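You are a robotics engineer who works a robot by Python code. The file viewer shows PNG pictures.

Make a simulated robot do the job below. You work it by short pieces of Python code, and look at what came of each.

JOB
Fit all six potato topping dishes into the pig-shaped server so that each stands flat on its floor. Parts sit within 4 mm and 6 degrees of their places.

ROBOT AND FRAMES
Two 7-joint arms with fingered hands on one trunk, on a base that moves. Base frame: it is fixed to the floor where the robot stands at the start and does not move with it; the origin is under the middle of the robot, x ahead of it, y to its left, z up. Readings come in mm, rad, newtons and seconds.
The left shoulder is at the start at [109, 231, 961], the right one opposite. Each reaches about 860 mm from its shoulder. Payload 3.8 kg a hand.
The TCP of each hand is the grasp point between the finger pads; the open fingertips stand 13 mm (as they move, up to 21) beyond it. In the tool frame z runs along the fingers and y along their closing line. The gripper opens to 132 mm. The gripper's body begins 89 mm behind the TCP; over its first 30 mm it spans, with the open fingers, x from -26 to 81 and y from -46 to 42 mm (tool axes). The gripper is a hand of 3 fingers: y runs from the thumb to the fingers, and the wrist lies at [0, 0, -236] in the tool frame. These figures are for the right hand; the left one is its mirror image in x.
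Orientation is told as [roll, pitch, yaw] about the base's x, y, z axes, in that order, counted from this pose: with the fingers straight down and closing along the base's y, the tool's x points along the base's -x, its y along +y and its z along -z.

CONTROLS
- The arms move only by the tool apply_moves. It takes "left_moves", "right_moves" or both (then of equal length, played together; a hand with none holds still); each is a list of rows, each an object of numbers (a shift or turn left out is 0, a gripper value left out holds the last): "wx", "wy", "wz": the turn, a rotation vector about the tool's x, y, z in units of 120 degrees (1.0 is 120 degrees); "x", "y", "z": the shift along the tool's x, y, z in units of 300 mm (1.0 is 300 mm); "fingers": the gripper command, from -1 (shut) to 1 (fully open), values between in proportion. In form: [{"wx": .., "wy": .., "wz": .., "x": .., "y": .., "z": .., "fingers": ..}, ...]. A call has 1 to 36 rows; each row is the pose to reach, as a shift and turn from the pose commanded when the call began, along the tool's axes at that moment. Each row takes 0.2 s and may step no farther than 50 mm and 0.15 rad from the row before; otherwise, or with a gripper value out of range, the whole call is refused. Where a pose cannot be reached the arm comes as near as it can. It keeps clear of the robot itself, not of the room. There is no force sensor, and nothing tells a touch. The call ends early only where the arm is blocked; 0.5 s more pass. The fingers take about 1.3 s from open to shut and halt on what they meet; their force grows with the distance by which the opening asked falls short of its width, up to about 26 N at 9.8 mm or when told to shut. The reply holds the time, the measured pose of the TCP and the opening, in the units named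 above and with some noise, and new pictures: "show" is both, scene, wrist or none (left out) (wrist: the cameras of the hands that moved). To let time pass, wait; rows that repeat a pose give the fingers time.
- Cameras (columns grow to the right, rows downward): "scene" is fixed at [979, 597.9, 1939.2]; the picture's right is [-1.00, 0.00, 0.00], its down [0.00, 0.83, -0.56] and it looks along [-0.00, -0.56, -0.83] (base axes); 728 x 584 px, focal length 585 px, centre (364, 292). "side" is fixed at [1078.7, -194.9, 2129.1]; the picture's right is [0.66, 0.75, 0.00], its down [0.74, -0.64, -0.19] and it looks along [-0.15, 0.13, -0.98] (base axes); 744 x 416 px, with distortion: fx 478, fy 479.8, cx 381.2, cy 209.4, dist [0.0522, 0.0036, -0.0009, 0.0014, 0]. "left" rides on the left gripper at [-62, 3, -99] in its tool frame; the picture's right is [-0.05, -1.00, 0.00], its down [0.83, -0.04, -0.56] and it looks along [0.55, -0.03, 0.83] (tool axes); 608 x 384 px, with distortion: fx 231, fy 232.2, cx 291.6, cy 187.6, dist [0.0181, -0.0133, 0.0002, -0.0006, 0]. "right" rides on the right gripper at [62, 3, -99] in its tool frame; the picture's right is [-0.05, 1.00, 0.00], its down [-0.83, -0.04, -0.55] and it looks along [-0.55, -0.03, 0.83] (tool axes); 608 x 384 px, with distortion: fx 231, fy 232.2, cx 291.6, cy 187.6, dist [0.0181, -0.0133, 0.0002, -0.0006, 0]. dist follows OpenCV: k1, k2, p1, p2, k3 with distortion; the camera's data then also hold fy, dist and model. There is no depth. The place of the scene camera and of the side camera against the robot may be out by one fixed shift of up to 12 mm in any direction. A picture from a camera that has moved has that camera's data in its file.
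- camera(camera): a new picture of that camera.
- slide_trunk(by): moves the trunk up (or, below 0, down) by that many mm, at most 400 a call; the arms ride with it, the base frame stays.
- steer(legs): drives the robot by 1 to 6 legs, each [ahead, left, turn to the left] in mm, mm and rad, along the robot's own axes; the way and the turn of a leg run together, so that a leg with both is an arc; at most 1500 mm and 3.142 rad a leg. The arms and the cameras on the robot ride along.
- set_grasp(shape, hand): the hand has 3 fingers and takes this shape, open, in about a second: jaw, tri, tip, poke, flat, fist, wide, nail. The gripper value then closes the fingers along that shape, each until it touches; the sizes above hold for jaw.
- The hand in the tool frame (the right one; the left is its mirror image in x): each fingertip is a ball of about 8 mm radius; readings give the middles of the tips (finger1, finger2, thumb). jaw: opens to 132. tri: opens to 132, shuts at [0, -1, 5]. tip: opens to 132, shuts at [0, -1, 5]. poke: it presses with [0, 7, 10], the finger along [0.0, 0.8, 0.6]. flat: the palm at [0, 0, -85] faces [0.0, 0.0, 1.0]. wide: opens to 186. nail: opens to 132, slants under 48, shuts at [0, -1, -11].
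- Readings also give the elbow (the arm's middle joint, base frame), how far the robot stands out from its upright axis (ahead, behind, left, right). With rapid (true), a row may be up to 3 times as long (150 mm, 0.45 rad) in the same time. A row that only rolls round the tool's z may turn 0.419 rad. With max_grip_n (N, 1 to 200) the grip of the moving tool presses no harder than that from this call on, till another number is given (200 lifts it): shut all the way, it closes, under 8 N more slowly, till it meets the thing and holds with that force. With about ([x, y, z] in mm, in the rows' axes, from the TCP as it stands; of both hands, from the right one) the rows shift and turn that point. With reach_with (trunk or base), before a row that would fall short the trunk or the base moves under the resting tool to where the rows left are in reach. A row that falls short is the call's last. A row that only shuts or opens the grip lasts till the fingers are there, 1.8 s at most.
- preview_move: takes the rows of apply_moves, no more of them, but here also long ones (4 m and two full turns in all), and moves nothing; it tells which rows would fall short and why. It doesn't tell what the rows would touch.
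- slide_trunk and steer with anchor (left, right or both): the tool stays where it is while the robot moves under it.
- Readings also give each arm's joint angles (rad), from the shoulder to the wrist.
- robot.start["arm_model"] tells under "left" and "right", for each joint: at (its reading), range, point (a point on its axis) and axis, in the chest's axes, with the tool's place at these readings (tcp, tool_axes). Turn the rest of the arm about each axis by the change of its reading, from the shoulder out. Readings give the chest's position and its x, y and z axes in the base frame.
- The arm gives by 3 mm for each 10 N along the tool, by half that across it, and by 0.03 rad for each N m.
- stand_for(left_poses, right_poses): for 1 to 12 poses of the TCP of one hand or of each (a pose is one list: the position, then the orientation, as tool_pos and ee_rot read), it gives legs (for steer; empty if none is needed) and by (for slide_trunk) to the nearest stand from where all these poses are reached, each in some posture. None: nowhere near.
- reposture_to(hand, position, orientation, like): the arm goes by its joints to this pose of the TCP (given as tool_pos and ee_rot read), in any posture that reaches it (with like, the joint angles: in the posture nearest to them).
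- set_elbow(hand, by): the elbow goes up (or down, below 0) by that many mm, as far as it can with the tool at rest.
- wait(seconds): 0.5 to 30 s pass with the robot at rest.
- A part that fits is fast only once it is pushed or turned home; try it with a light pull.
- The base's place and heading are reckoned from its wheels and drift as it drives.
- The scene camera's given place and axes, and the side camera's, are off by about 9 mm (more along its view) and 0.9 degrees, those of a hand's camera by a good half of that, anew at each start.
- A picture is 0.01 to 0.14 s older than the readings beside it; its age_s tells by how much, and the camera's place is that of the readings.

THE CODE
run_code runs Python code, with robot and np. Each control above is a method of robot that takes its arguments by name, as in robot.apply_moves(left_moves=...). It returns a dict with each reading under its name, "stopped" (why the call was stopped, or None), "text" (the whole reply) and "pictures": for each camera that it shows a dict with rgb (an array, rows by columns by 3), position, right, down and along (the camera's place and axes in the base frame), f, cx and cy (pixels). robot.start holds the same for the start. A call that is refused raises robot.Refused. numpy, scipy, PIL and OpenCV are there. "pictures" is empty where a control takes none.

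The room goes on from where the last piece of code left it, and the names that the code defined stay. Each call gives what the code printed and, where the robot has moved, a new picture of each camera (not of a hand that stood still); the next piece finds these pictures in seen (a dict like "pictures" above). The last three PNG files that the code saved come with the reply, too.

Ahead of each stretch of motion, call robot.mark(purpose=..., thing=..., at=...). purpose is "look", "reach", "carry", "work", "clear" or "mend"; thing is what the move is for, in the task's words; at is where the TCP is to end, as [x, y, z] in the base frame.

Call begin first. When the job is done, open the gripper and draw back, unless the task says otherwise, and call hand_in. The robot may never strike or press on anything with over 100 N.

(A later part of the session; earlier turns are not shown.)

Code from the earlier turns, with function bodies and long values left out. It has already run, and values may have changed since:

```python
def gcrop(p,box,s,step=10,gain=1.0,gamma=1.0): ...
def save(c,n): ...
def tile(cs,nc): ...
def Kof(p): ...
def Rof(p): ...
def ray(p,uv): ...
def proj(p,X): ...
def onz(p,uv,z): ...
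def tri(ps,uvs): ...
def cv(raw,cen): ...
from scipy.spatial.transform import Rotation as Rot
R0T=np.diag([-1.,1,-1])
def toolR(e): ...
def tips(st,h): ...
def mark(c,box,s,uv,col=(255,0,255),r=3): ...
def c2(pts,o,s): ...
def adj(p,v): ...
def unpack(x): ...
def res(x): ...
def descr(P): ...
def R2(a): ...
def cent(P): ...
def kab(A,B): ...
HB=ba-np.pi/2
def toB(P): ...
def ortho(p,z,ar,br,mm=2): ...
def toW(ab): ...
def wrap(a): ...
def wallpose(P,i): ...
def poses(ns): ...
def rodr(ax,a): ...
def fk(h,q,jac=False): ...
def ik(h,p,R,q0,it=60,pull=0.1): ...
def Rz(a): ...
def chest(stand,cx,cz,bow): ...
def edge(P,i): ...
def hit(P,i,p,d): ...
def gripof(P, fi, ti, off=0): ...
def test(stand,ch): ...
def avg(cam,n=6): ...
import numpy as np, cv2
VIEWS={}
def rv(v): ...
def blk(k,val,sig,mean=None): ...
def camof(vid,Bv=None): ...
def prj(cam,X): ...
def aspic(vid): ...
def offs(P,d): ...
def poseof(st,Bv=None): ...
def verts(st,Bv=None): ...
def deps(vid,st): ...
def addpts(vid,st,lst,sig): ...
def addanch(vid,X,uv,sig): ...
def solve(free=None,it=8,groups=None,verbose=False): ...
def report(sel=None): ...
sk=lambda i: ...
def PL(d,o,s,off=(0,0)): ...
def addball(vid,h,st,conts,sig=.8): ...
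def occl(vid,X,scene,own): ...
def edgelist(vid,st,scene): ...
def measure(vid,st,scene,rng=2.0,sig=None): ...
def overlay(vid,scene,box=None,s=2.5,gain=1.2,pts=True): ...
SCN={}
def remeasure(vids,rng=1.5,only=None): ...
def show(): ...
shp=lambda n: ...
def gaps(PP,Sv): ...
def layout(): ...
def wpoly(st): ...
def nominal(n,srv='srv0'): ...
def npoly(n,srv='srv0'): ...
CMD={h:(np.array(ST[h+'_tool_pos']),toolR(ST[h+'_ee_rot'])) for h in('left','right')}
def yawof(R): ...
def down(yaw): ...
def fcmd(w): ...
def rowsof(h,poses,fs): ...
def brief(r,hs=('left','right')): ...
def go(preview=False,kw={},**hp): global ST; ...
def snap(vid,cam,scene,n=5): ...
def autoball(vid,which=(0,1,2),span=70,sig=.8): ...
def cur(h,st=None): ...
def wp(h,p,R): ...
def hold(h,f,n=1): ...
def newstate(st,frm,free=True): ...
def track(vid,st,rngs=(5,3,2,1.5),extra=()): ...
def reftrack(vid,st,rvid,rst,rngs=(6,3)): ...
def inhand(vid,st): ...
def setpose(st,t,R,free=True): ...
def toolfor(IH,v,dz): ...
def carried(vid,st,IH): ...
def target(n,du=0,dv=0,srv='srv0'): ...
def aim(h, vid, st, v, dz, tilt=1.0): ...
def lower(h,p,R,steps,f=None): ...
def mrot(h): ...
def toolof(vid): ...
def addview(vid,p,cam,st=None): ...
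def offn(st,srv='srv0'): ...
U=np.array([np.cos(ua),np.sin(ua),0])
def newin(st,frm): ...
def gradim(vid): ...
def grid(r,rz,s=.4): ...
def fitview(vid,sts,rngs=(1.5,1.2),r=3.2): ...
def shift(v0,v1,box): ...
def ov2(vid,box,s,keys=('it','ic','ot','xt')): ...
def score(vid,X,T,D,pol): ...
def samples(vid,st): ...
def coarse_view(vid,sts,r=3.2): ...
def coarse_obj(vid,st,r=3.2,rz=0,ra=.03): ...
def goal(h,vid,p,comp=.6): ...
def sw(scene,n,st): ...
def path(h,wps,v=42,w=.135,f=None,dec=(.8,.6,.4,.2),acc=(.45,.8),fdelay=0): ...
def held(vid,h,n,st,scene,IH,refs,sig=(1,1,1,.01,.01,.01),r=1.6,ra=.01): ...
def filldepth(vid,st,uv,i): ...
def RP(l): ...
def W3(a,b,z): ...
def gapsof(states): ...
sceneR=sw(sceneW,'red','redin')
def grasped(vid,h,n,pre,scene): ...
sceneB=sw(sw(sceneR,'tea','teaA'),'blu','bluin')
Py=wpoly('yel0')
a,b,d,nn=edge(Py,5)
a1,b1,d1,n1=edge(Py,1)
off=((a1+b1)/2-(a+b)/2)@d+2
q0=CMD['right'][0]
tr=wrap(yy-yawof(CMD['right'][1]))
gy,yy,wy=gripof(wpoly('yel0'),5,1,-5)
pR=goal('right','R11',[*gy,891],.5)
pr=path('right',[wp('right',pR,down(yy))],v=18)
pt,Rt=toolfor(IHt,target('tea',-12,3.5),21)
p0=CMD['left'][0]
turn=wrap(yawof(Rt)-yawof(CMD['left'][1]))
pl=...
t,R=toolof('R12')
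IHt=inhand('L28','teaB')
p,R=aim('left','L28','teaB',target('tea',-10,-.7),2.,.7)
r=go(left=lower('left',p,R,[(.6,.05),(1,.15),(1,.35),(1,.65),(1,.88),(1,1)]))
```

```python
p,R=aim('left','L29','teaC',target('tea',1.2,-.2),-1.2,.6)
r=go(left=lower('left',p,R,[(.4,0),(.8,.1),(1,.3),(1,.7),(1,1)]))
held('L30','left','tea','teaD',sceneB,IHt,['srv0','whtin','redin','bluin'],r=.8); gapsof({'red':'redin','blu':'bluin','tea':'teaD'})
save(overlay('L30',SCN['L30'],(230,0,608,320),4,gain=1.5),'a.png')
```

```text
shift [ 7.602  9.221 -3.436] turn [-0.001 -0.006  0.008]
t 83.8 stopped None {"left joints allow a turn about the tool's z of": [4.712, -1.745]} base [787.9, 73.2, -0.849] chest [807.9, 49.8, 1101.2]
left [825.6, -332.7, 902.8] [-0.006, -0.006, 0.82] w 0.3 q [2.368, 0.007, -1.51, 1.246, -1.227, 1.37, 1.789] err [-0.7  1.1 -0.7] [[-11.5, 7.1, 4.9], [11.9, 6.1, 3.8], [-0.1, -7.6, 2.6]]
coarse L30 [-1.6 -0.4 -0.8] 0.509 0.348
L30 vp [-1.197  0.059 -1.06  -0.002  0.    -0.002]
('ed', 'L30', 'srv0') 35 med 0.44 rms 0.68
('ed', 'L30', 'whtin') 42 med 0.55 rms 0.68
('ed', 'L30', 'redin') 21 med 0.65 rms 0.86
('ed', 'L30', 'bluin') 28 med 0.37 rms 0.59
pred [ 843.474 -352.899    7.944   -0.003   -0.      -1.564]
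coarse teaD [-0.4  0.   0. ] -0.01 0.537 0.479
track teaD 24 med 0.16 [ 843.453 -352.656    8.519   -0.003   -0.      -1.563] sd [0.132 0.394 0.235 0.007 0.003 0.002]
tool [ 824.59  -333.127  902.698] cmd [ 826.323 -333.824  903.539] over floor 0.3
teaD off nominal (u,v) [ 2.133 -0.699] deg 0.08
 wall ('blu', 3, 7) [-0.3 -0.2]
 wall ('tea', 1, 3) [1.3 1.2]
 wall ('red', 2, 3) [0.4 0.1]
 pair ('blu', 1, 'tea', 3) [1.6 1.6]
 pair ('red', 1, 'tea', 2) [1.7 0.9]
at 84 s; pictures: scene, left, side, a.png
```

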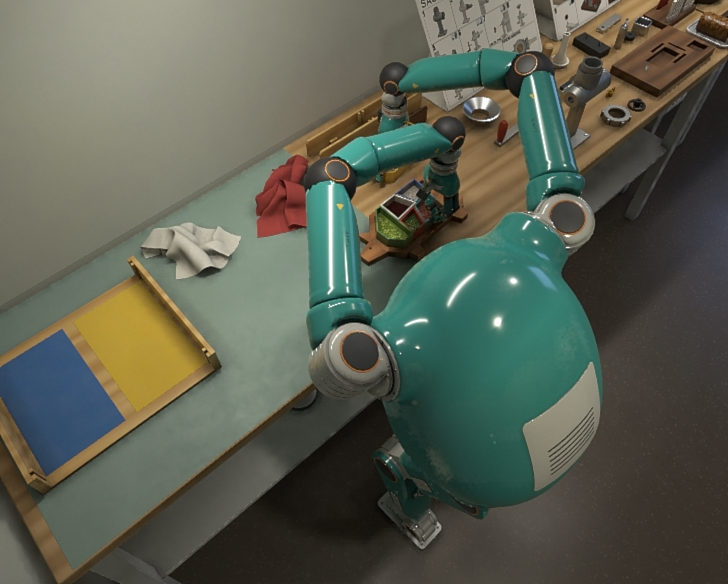

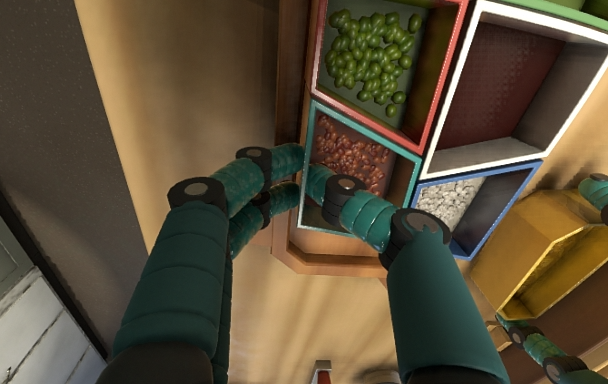

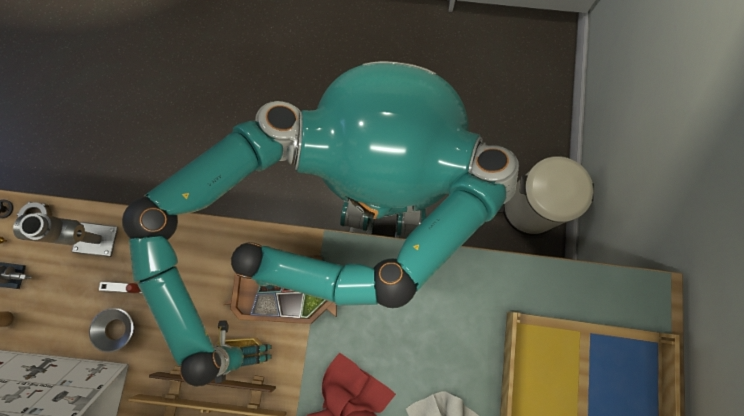

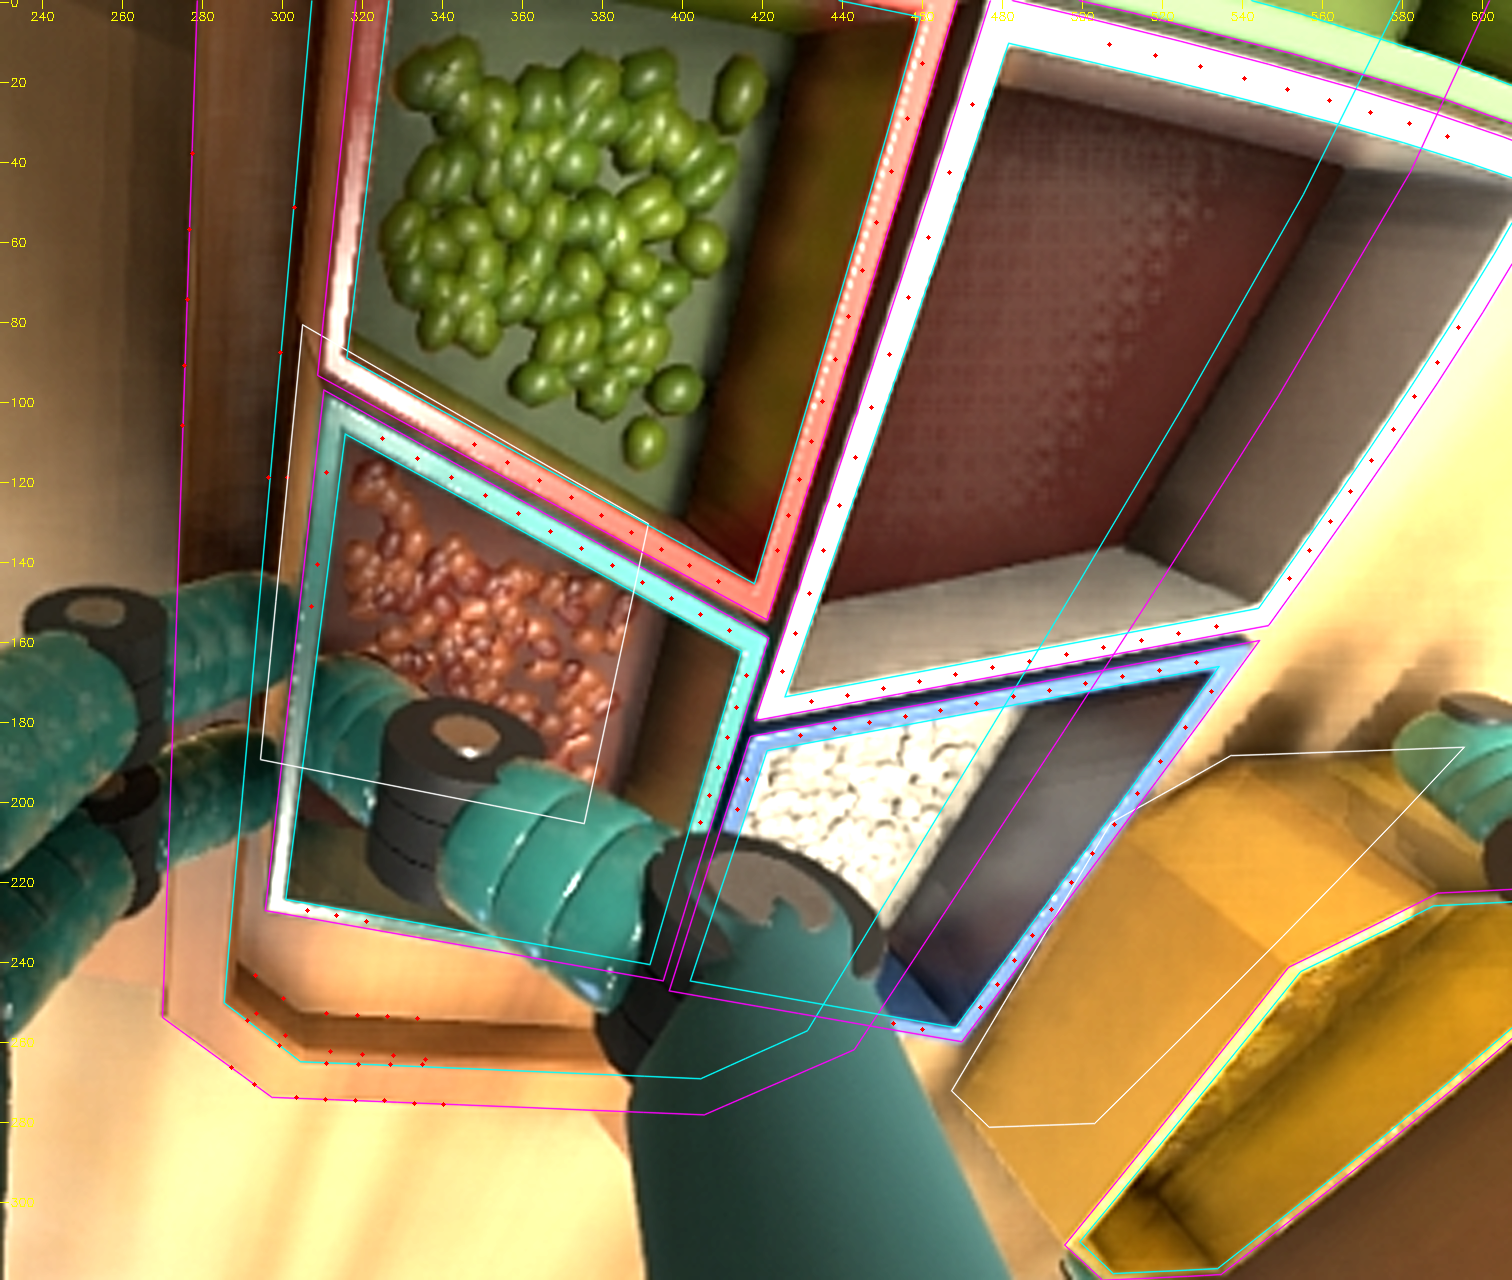

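```python
pk=np.array(W3(830,680,1030)); robot.mark(purpose="clear",thing="teal topping dish",at=[float(x) for x in pk])
pc,Rc=CMD['left']; pn=pc-U*.5
r=go(left=([(pn,Rc)]*3,[fcmd(16)]*3),right=hold('right',-1.,3),kw=dict(max_grip_n=21))
newin('teain','teaD'); sceneT=sw(sceneB,'tea','teain')
for rng in(1.5,): remeasure(['R12','R11'],rng,only=['yel0']); sg=solve(it=2)
snap('L31','left',sceneT,4); fitview('L31',['srv0','whtin','redin','bluin']); coarse_obj('L31','teain',1.6,0,.01); track('L31','teain',(1.5,1.2)); offn('teain')
IHy=grasped('R13','right','yel','R12',sceneT); print(IHy); save(overlay('R13',SCN['R13'],(100,40,500,280),4,gain=1.6),'a.png')
p0=CMD['left'][0]; pl=path('left',[[p0[0],p0[1],945,0],[*(p0[:2]*.7+pk[:2]*.3),995,0],[*pk,0,down(yawof(CMD['left'][1]))]],v=44,f=fcmd(60),fdelay=3); r=go(True,left=pl)
if 'every row' in r['text']: r=go(left=pl)
```

```text
t 85.6 stopped None {"left joints allow a turn about the tool's z of": [4.712, -1.745], "right joints allow a turn about the tool's z of": [1.047, -4.887]} base [787.9, 73.2, -0.849] chest [807.8, 49.8, 1101.2]
left [825.6, -333.0, 902.5] [-0.009, -0.007, 0.818] w 16.3 q [2.368, 0.007, -1.51, 1.246, -1.229, 1.37, 1.787] err [-0.4  1.2 -1. ] [[-12.4, 15.3, 5.1], [12.5, 15.7, 4.4], [-0.2, -17.2, 4.0]]
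right [922.4, -532.1, 892.7] [0.0, 0.004, -0.657] w 111.9 q [-0.883, 2.569, 1.129, 1.412, -1.11, 1.243, 1.913] err [-0.2 -0.4 -0.3] [[12.1, 60.9, 6.6], [-11.8, 62.6, 5.8], [0.2, -64.7, 4.7]]
coarse L31 [-1.2  0.  -0.4] 0.511 0.341
L31 vp [-0.96  -0.096 -0.875 -0.001  0.    -0.001]
('ed', 'L31', 'srv0') 54 med 0.41 rms 0.66
('ed', 'L31', 'whtin') 41 med 0.30 rms 0.30
('ed', 'L31', 'redin') 21 med 0.28 rms 0.32
('ed', 'L31', 'bluin') 25 med 0.32 rms 0.29
coarse teain [-0.  -0.4  0. ] 0.0 0.53 0.416
track teain 28 med 0.49 [ 843.605 -352.772    0.047   -0.       0.      -1.563] sd [0.058 0.075 0.047 0.001 0.001 0.002]
teain off nominal (u,v) [ 2.044 -0.871] deg 0.10
coarse yelA [-0.  -0.4 -0.8] 0.0 0.427 0.267
track yelA 55 med 0.42 [ 919.01  -524.571    0.058   -0.006   -0.004    0.016] sd [0.05  0.066 0.065 0.003 0.002 0.001]
[ 918.906 -524.399    0.397   -0.004   -0.002    0.016]
(array([ 6.499,  3.915, 30.043]), array([[-0.782,  0.623,  0.012],
       [ 0.623,  0.783,  0.002],
       [-0.008,  0.009, -1.   ]]))
11 every row is in reach
left fingertips at the last pose, as now bent (base frame): [[1055.0, -148.0, 1024.0], [1039.0, -166.0, 1024.0], [1071.0, -179.0, 1025.0]]
t 88.3 stopped None {"left joints allow a turn about the tool's z of": [4.887, -1.571]} base [787.9, 73.2, -0.849] chest [808.4, 48.2, 1099.1]
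left [1059.3, -167.5, 1027.7] [0.001, 0.003, 0.82] w 59.7 q [2.36, 0.974, -1.347, 2.063, -1.08, 1.539, 1.709] err [-0.5  0.3 -2.3] [[-12.2, 38.6, 5.1], [12.1, 37.4, 4.6], [0.0, -39.1, 4.5]]
at 88 s; pictures: scene, right, left, side, a.png
```

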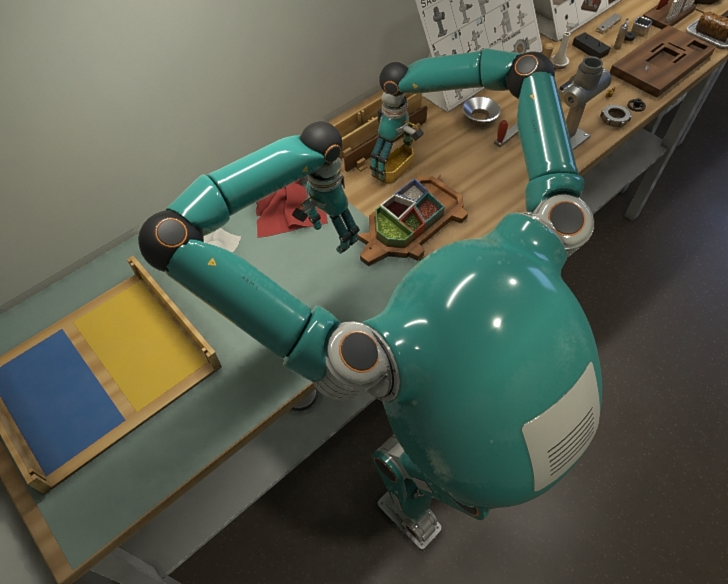

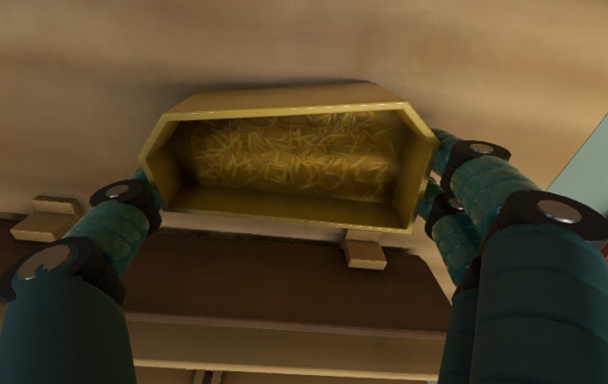

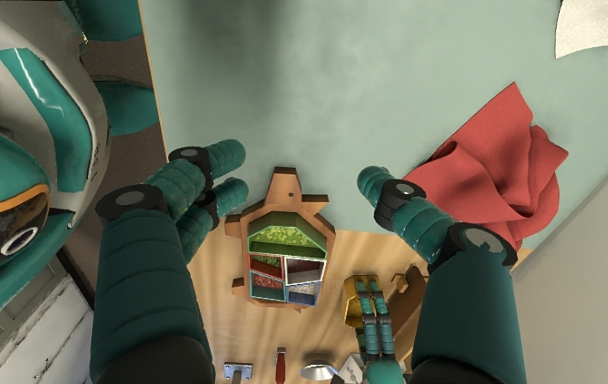

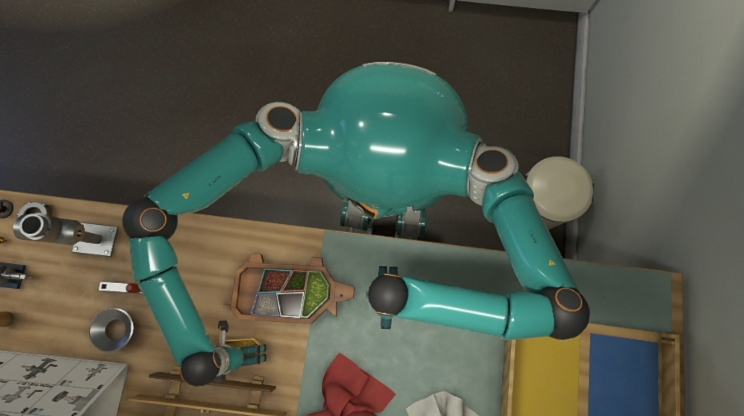

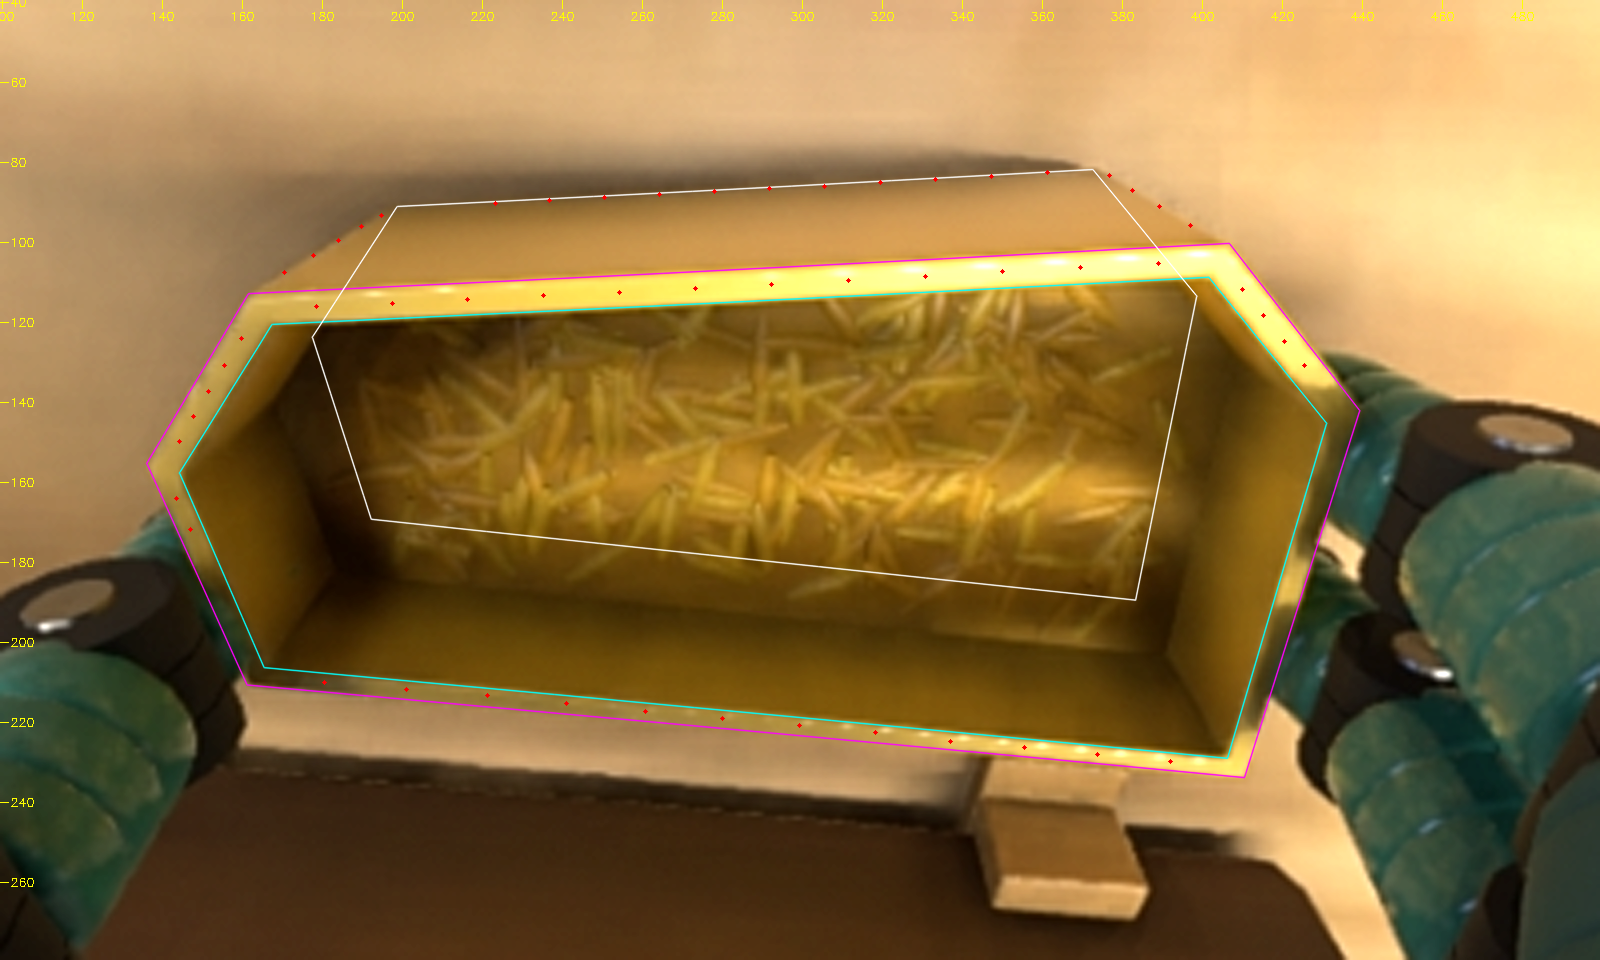

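```python
snap('L32','left',sw(sceneT,'yel','yelA'),4); snap('sd6','side',sw(sceneT,'yel','yelA'),6); fitview('L32',['srv0','grn2in','whtin','redin','bluin','teain'])
remeasure(['L28','L29'],1.5,only=['srv0','whtin','redin','bluin']); remeasure(['sd6'],1.2,only=['teain']); sg=solve(it=3); LAY=layout(); [offn(s) for s in('grn2in','whtin','redin','bluin','teain')]
gapsof({'red':'redin','blu':'bluin','tea':'teain','wht':'whtin','grn':'grn2in'})
pt,Rt=toolfor(IHy,target('yel',-7,0),22); p0=CMD['right'][0]; turn=wrap(yawof(Rt)-yawof(CMD['right'][1])); print(pt,turn,Rot.from_matrix(Rt@R0T).as_euler('xyz'))
Rt=down(yawof(Rt))
pl=path('right',[[p0[0],p0[1],925,0],[*(p0[:2]*.7+pt[:2]*.3),966,turn*.2],[*(p0[:2]*.2+pt[:2]*.8),968,turn*.8],[pt[0],pt[1],956,turn],[*pt,turn,Rt]],v=34,w=.13,dec=(.85,.7,.55,.4,.3,.2)); r=go(True,right=pl)
if 'every row' in r['text']:
    pe,_=toolfor(IHy,nominal('yel'),0); robot.mark(purpose="carry",thing="yellow topping dish",at=[float(x) for x in pe])
    r=go(right=pl); held('R14','right','yel','yelB',sceneT,IHy,['srv0','grn2in','whtin','redin','bluin','teain'],r=1.2); gapsof({'yel':'yelB','blu':'bluin','tea':'teain'})
```

```text
coarse L32 [1.6 2.4 3.2] 0.465 0.421
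L32 vp [ 0.725  0.367 -0.059 -0.002 -0.    -0.001]
('ed', 'L32', 'srv0') 37 med 0.28 rms 0.66
('ed', 'L32', 'grn2in') 17 med 0.72 rms 0.89
('ed', 'L32', 'whtin') 13 med 0.48 rms 0.57
('ed', 'L32', 'redin') 6 med 1.44 rms 2.29
('ed', 'L32', 'bluin') 7 med 1.57 rms 2.06
('ed', 'L32', 'teain') 11 med 0.55 rms 0.61
gaps [0.532 1.743] rms 0.09912940984128071
grn2in off nominal (u,v) [0.481 0.431] deg -0.16
whtin off nominal (u,v) [ 0.868 -0.589] deg -0.30
redin off nominal (u,v) [1.744 0.209] deg 0.21
bluin off nominal (u,v) [ 0.405 -0.792] deg 0.02
teain off nominal (u,v) [ 1.926 -0.831] deg 0.05
 wall ('grn', 0, 3) [0.1 0.3]
 wall ('grn', 1, 4) [-0.2 -0.4]
 wall ('grn', 2, 5) [-0.1  0.3]
 wall ('grn', 3, 6) [0.4 0.7]
 wall ('grn', 4, 7) [1. 1.]
 wall ('blu', 3, 7) [-0.3 -0.2]
 wall ('tea', 1, 3) [1.4 1.4]
 wall ('red', 2, 3) [0.4 0.2]
 wall ('wht', 0, 7) [-0.2  0.1]
 pair ('blu', 1, 'tea', 3) [1.6 1.5]
 pair ('blu', 2, 'wht', 1) [2.3 2.1]
 pair ('red', 1, 'tea', 2) [1.4 1.1]
 pair ('red', 0, 'wht', 2) [2.7 2.2]
 pair ('red', 3, 'grn', 5) [0.7 0.5]
 pair ('wht', 3, 'grn', 5) [1.  1.3]
[ 818.366 -419.418  921.967] 1.464445448778748 [0.002 0.012 0.806]
18 every row is in reach
right fingertips at the last pose, as now bent (base frame): [[765.0, -385.0, 915.0], [782.0, -368.0, 915.0], [864.0, -463.0, 916.0]]
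t 92.3 stopped None {"right joints allow a turn about the tool's z of": [2.094, -3.665]} base [787.9, 73.2, -0.849] chest [808.8, 48.1, 1097.3]
right [818.8, -418.0, 921.8] [0.003, 0.002, 0.807] w 110.7 q [-0.693, 2.147, 1.166, 2.1, -1.262, 1.344, 0.791] err [ 0.4  1.4 -0.2] [[12.1, 60.9, 6.6], [-11.8, 62.6, 5.8], [0.6, -62.3, 4.7]]
coarse R14 [ 0.8 -1.2 -0.4] 0.483 0.381
R14 vp [ 0.694 -1.25  -0.775  0.001 -0.001 -0.   ]
('ed', 'R14', 'srv0') 23 med 0.72 rms 1.22
('ed', 'R14', 'grn2in') 31 med 0.45 rms 1.23
('ed', 'R14', 'whtin') 28 med 0.46 rms 0.50
('ed', 'R14', 'redin') 18 med 0.44 rms 0.81
('ed', 'R14', 'bluin') 21 med 0.38 rms 0.56
('ed', 'R14', 'teain') 23 med 0.12 rms 0.48
pred [ 810.906 -421.647   28.431    0.007   -0.007    1.477]
coarse yelB [0. 0. 0.] 0.0 0.459 0.327
track yelB 49 med 0.28 [ 810.973 -421.528   28.627    0.011   -0.012    1.479] sd [0.067 0.051 0.066 0.002 0.002 0.002]
tool [ 818.322 -419.687  920.201] cmd [ 818.366 -419.418  921.967] over floor 20.4
yelB off nominal (u,v) [-6.79  -0.103] deg 0.01
 wall ('yel', 1, 7) [0.5 0.3]
 wall ('yel', 2, 0) [-4.2 -4.4]
 wall ('yel', 3, 1) [-6.2 -6.3]
 wall ('yel', 4, 2) [-4.4 -4.1]
 wall ('yel', 5, 3) [0.7 0.5]
 wall ('blu', 3, 7) [-0.3 -0.2]
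 wall ('tea', 1, 3) [1.4 1.4]
 pair ('blu', 0, 'yel', 0) [9.  8.8]
 pair ('tea', 0, 'yel', 0) [10.7 10.4]
 pair ('blu', 1, 'tea', 3) [1.6 1.5]
at 92 s; pictures: scene, right, side, a.png
```

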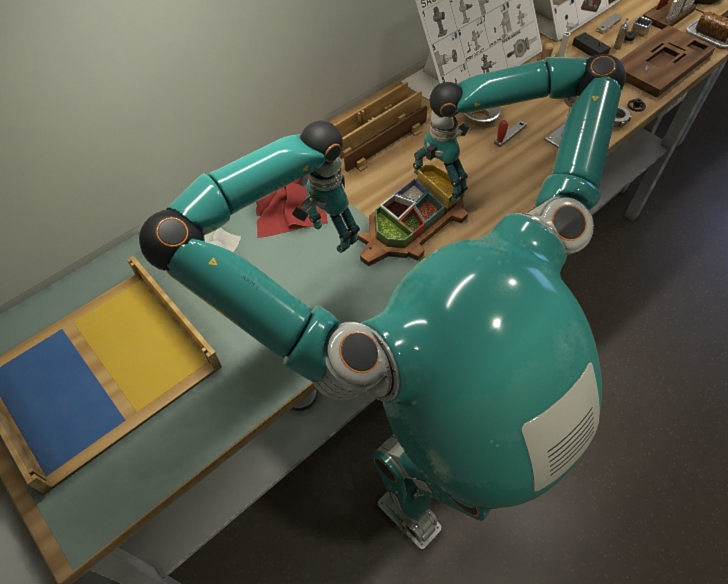

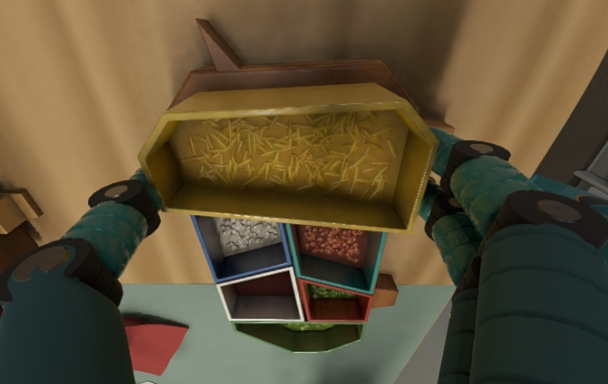

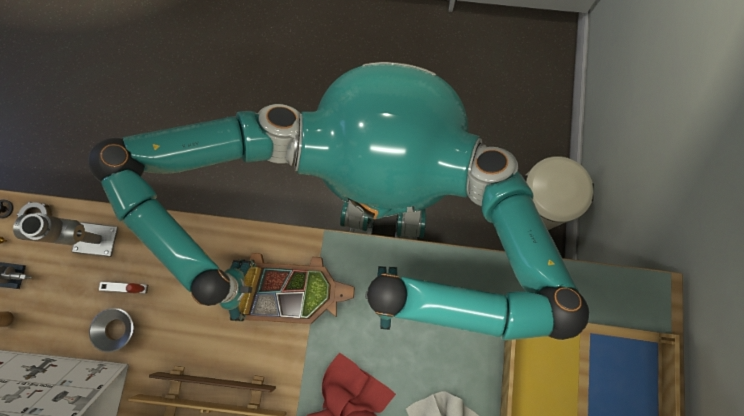

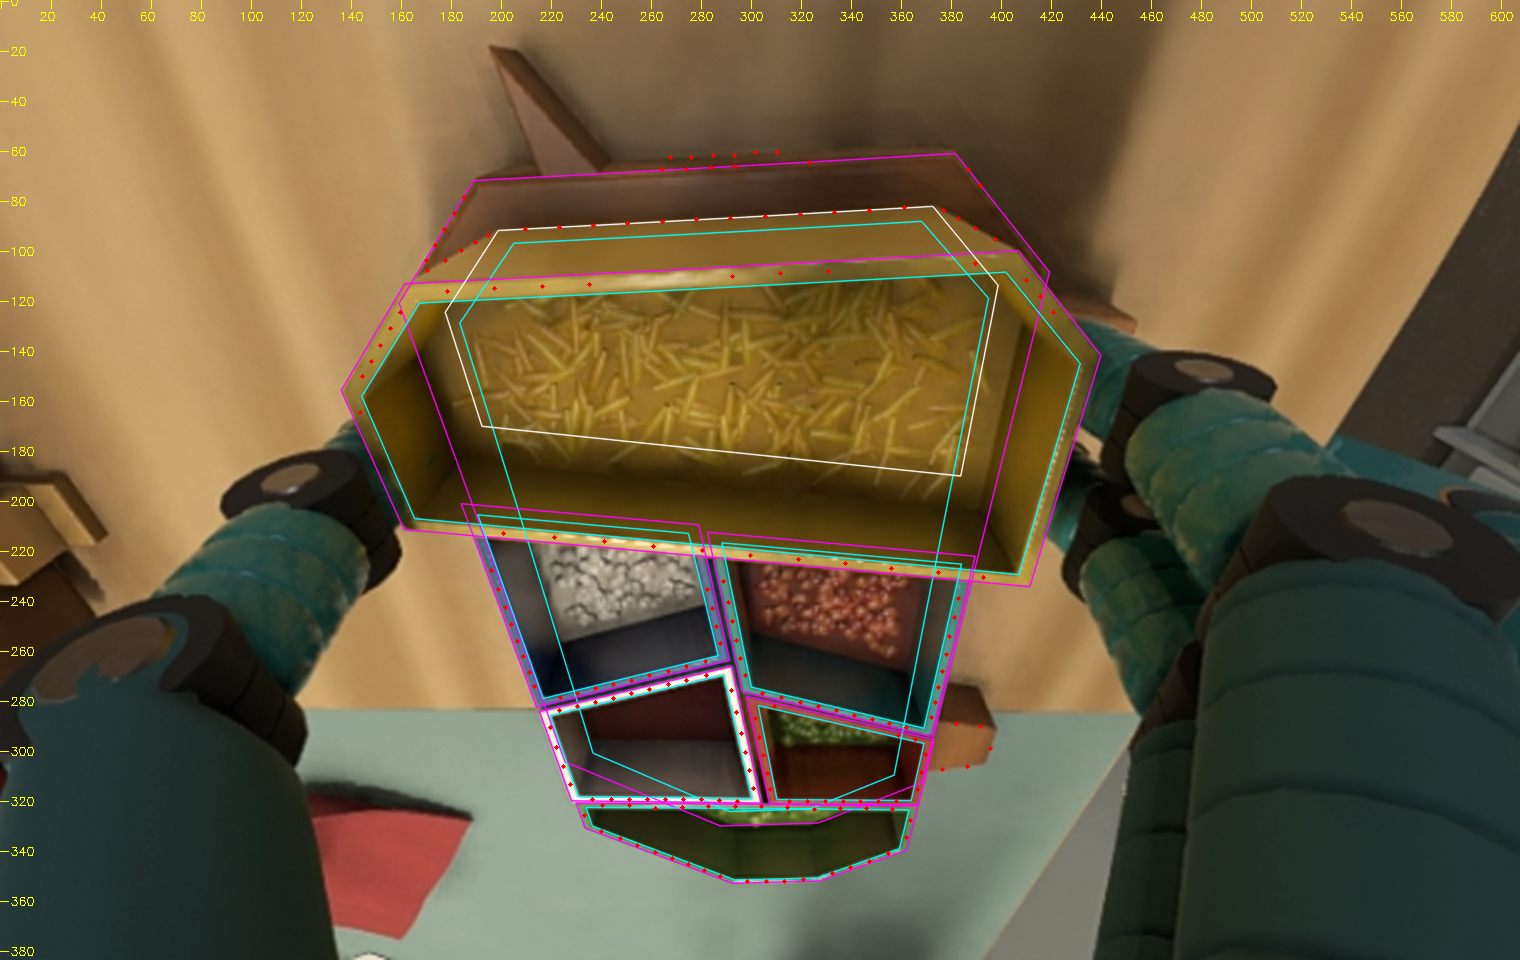

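```python
IHy=inhand('R14','yelB')
p,R=aim('right','R14','yelB',target('yel',1.0,0),13.,.7)
r=go(right=lower('right',p,R,[(.5,.2),(.9,.6),(1,.9),(1,1)]))
held('R15','right','yel','yelC',sceneT,IHy,['srv0','grn2in','whtin','redin','bluin','teain'],r=.8); gapsof({'yel':'yelC','blu':'bluin','tea':'teain'})
save(gcrop(VIEWS['R15'],(130,30,470,300),4.5,gain=1.9,gamma=.8),'b.png')
```

```text
shift [ 5.606  5.886 -7.441] turn [-0.008  0.008 -0.   ]
t 93.4 stopped None {"right joints allow a turn about the tool's z of": [2.094, -3.84]} base [787.9, 73.2, -0.849] chest [808.7, 48.2, 1097.3]
right [823.7, -413.4, 913.7] [-0.002, 0.007, 0.805] w 110.7 q [-0.696, 2.169, 1.155, 2.117, -1.279, 1.316, 0.827] err [-0.3  0.1 -0.8] [[12.1, 60.9, 6.6], [-11.8, 62.6, 5.8], [0.6, -62.3, 4.7]]
coarse R15 [1.2 0.4 0.8] 0.49 0.375
R15 vp [ 1.374  0.23   0.432 -0.001 -0.001  0.001]
('ed', 'R15', 'srv0') 31 med 0.86 rms 1.03
('ed', 'R15', 'grn2in') 30 med 0.35 rms 1.10
('ed', 'R15', 'whtin') 29 med 0.37 rms 0.53
('ed', 'R15', 'redin') 18 med 0.65 rms 1.12
('ed', 'R15', 'bluin') 24 med 0.16 rms 0.41
('ed', 'R15', 'teain') 26 med 0.13 rms 0.40
pred [ 816.811 -415.777   21.932    0.003   -0.012    1.478]
coarse yelC [0. 0. 0.] 0.0 0.473 0.381
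track yelC 50 med 0.32 [ 816.805 -415.778   21.964    0.003   -0.013    1.478] sd [0.066 0.05  0.064 0.002 0.002 0.002]
tool [ 824.155 -413.707  913.493] cmd [ 823.973 -413.532  914.526] over floor 13.7
yelC off nominal (u,v) [ 1.398 -0.27 ] deg -0.03
 wall ('yel', 1, 7) [0.3 0.1]
 wall ('yel', 2, 0) [1.4 1.3]
 wall ('yel', 3, 1) [1.9 1.9]
 wall ('yel', 4, 2) [1.6 1.9]
 wall ('yel', 5, 3) [0.9 0.7]
 wall ('blu', 3, 7) [-0.3 -0.2]
 wall ('tea', 1, 3) [1.4 1.4]
 pair ('blu', 0, 'yel', 0) [1.  0.7]
 pair ('tea', 0, 'yel', 0) [2.6 2.2]
 pair ('blu', 1, 'tea', 3) [1.6 1.5]
at 93 s; pictures: scene, right, side, a.png, b.png
```

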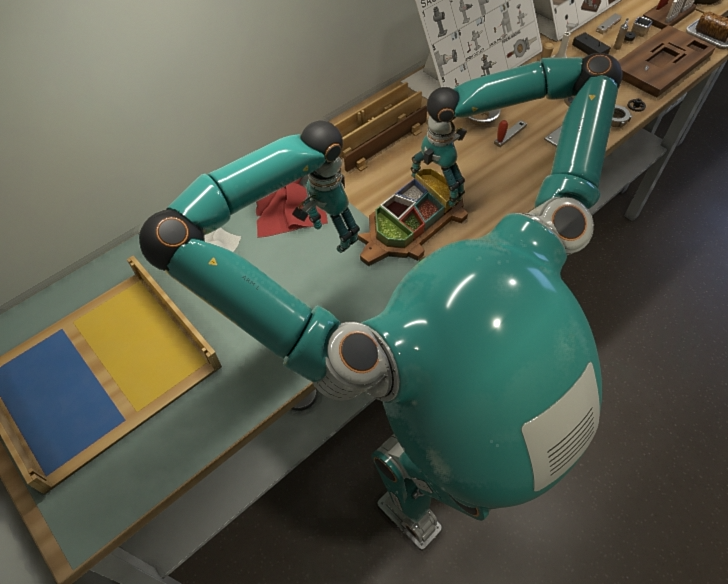

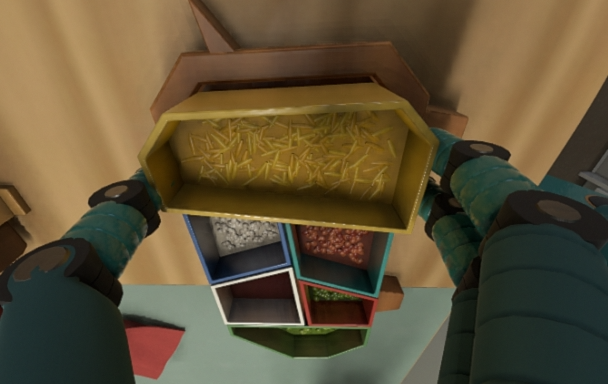

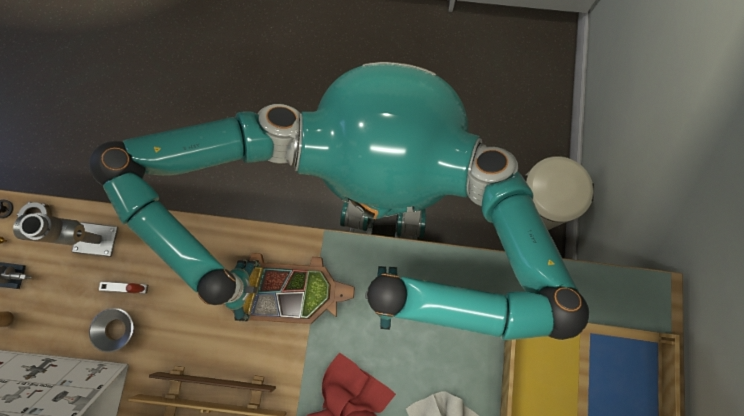

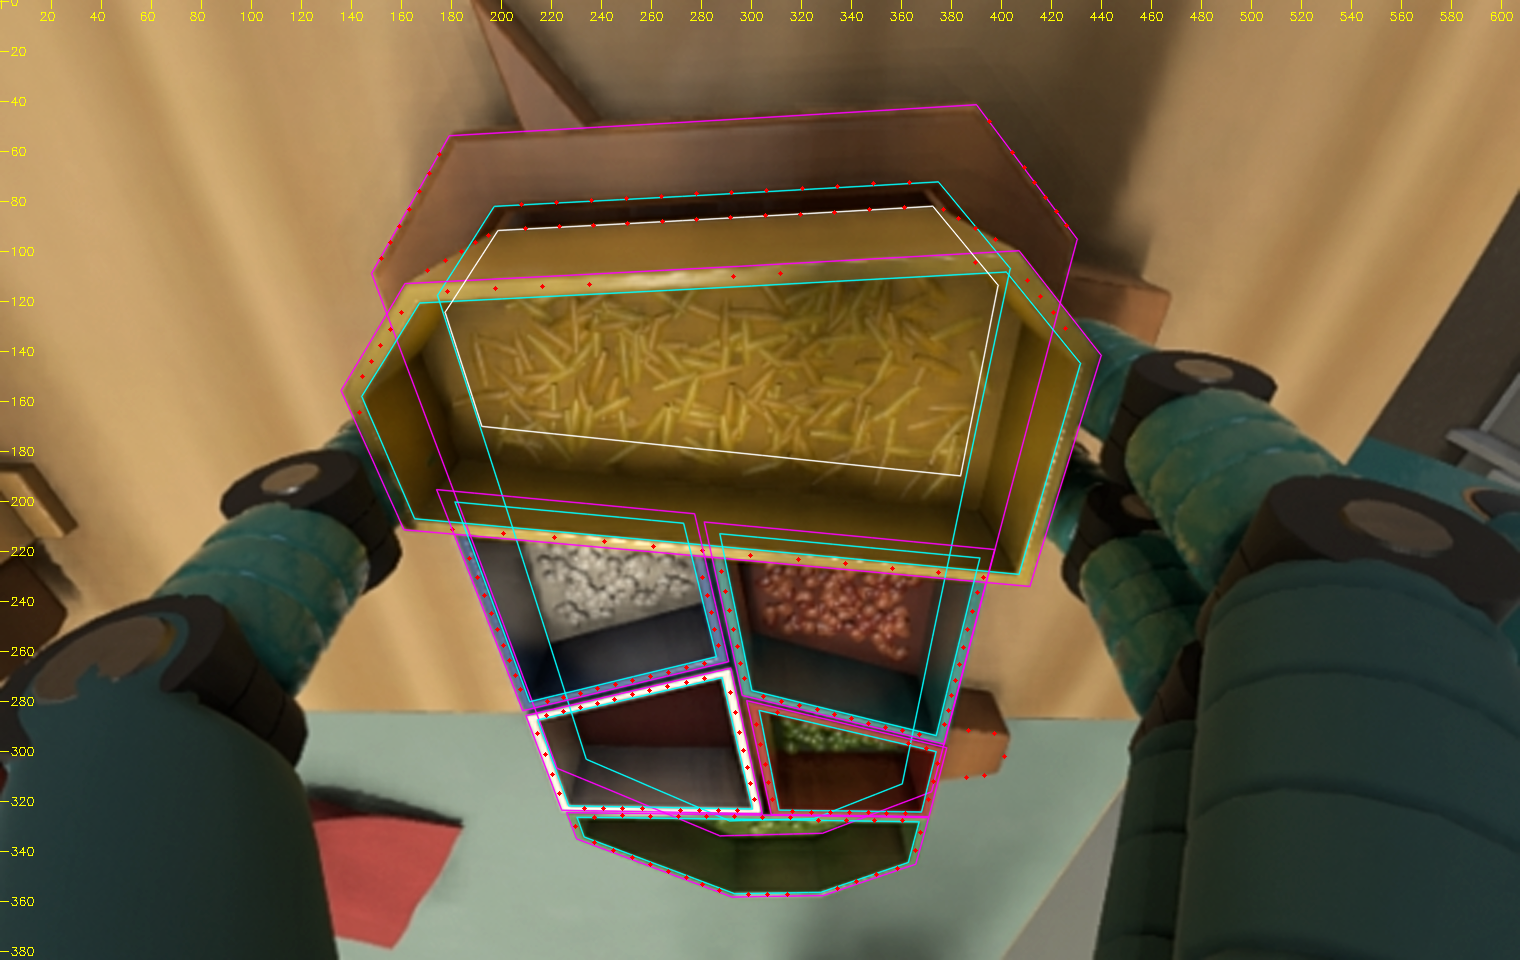

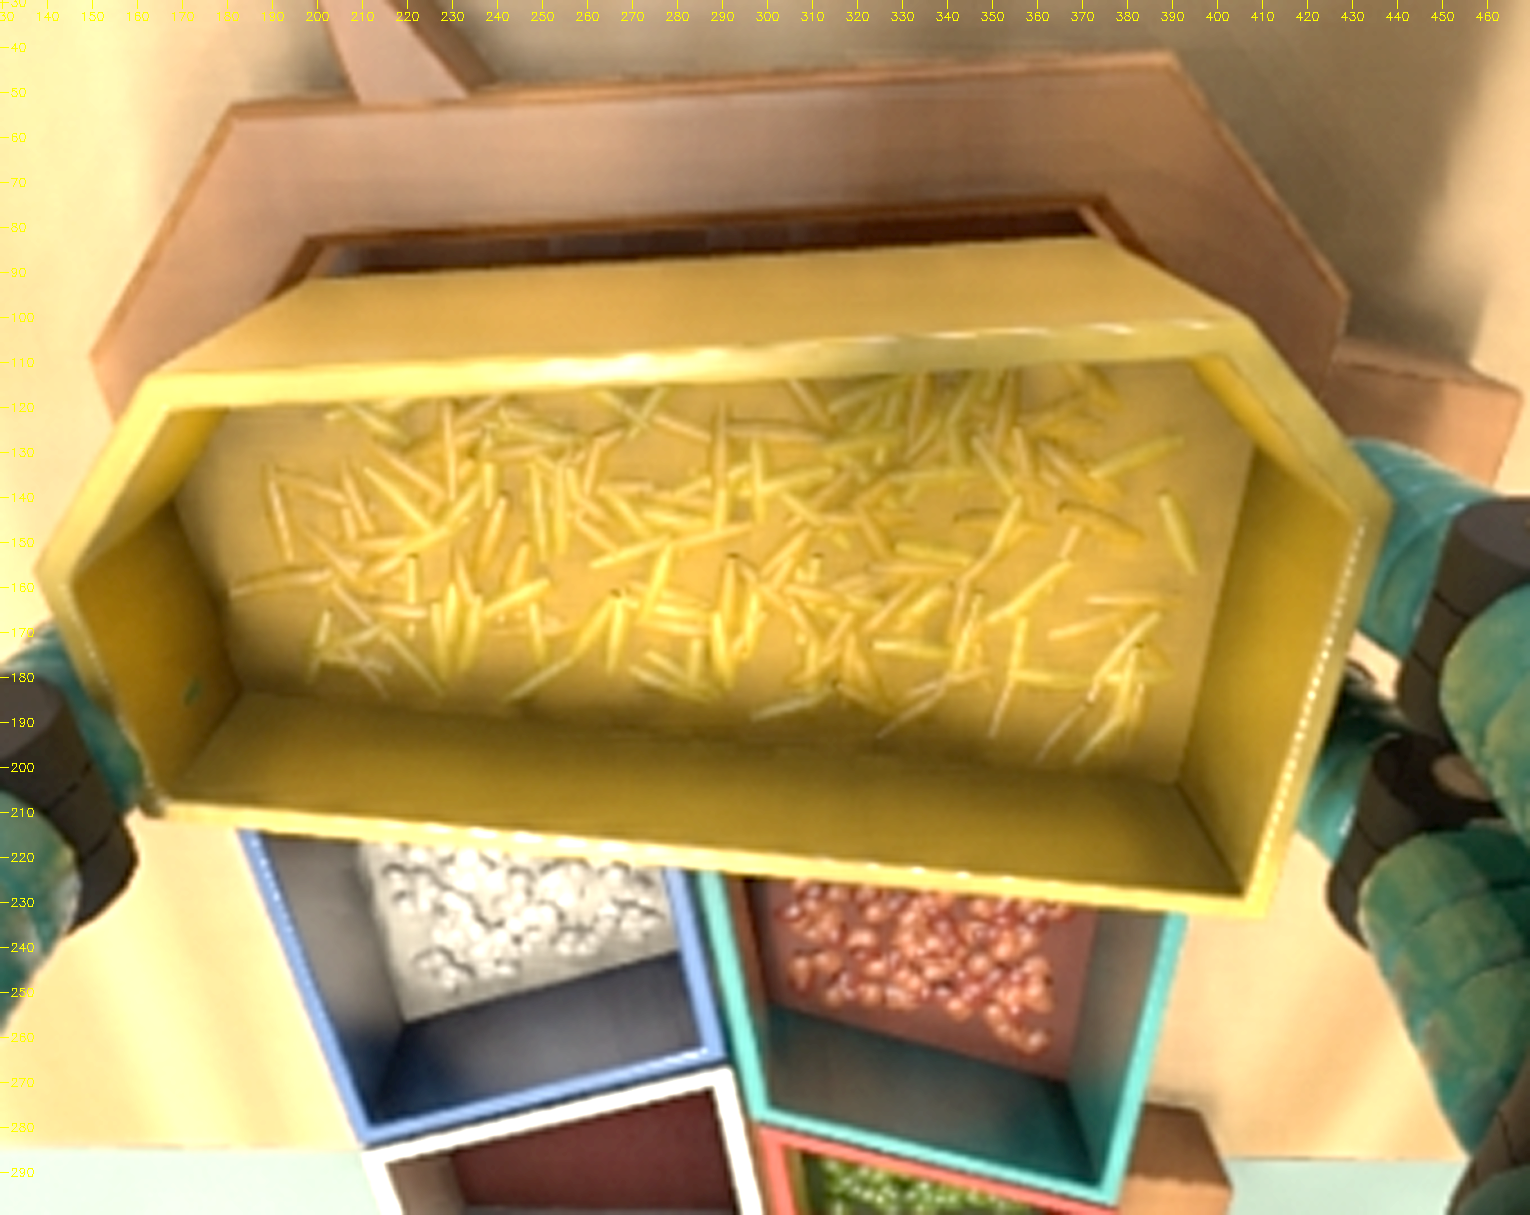

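```python
p,R=aim('right','R15','yelC',target('yel',.9,0),-.7,.6)
r=go(right=lower('right',p,R,[(.7,.12),(1,.3),(1,.55),(1,.8),(1,.95),(1,1)]))
held('R16','right','yel','yelD',sceneT,IHy,['srv0','grn2in','whtin','redin','bluin','teain'],r=.8); gapsof({'yel':'yelD','blu':'bluin','tea':'teain'})
```

```text
shift [ -0.312  -0.12  -14.462] turn [-0.002  0.008  0.001]
t 94.6 stopped None {"right joints allow a turn about the tool's z of": [2.094, -3.84]} base [787.9, 73.2, -0.849] chest [808.7, 48.3, 1097.3]
right [823.4, -414.2, 899.2] [0.002, 0.013, 0.806] w 110.6 q [-0.717, 2.187, 1.131, 2.115, -1.302, 1.281, 0.833] err [-0.3 -0.5 -0.9] [[12.1, 60.9, 6.6], [-11.8, 62.6, 5.8], [0.6, -62.3, 4.7]]
coarse R16 [ 0.8 -0.8 -0.4] 0.5 0.376
R16 vp [ 0.195 -0.955 -0.363  0.    -0.002 -0.   ]
('ed', 'R16', 'srv0') 48 med 0.71 rms 1.07
('ed', 'R16', 'grn2in') 32 med 0.70 rms 1.14
('ed', 'R16', 'whtin') 32 med 0.33 rms 0.57
('ed', 'R16', 'redin') 23 med 1.08 rms 1.35
('ed', 'R16', 'bluin') 42 med 0.27 rms 0.45
('ed', 'R16', 'teain') 40 med 0.29 rms 0.47
pred [ 816.271 -416.978    8.152    0.003   -0.005    1.479]
coarse yelD [ 0.   0.  -0.4] 0.0 0.481 0.394
track yelD 46 med 0.29 [ 816.412 -416.738    8.257    0.006   -0.014    1.477] sd [0.067 0.052 0.065 0.002 0.002 0.002]
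tool [ 823.833 -414.899  899.658] cmd [ 823.661 -413.651  900.065] over floor -0.0
yelD off nominal (u,v) [ 0.436 -0.658] deg -0.08
 wall ('yel', 1, 7) [-0.1 -0.3]
 wall ('yel', 2, 0) [0.4 0.3]
 wall ('yel', 3, 1) [0.9 1. ]
 wall ('yel', 4, 2) [1.2 1.5]
 wall ('yel', 5, 3) [1.2 1.1]
 wall ('blu', 3, 7) [-0.3 -0.2]
 wall ('tea', 1, 3) [1.4 1.4]
 pair ('blu', 0, 'yel', 0) [1.9 1.6]
 pair ('tea', 0, 'yel', 0) [3.4 3. ]
 pair ('blu', 1, 'tea', 3) [1.6 1.5]
at 95 s; pictures: scene, right, side, a.png
```

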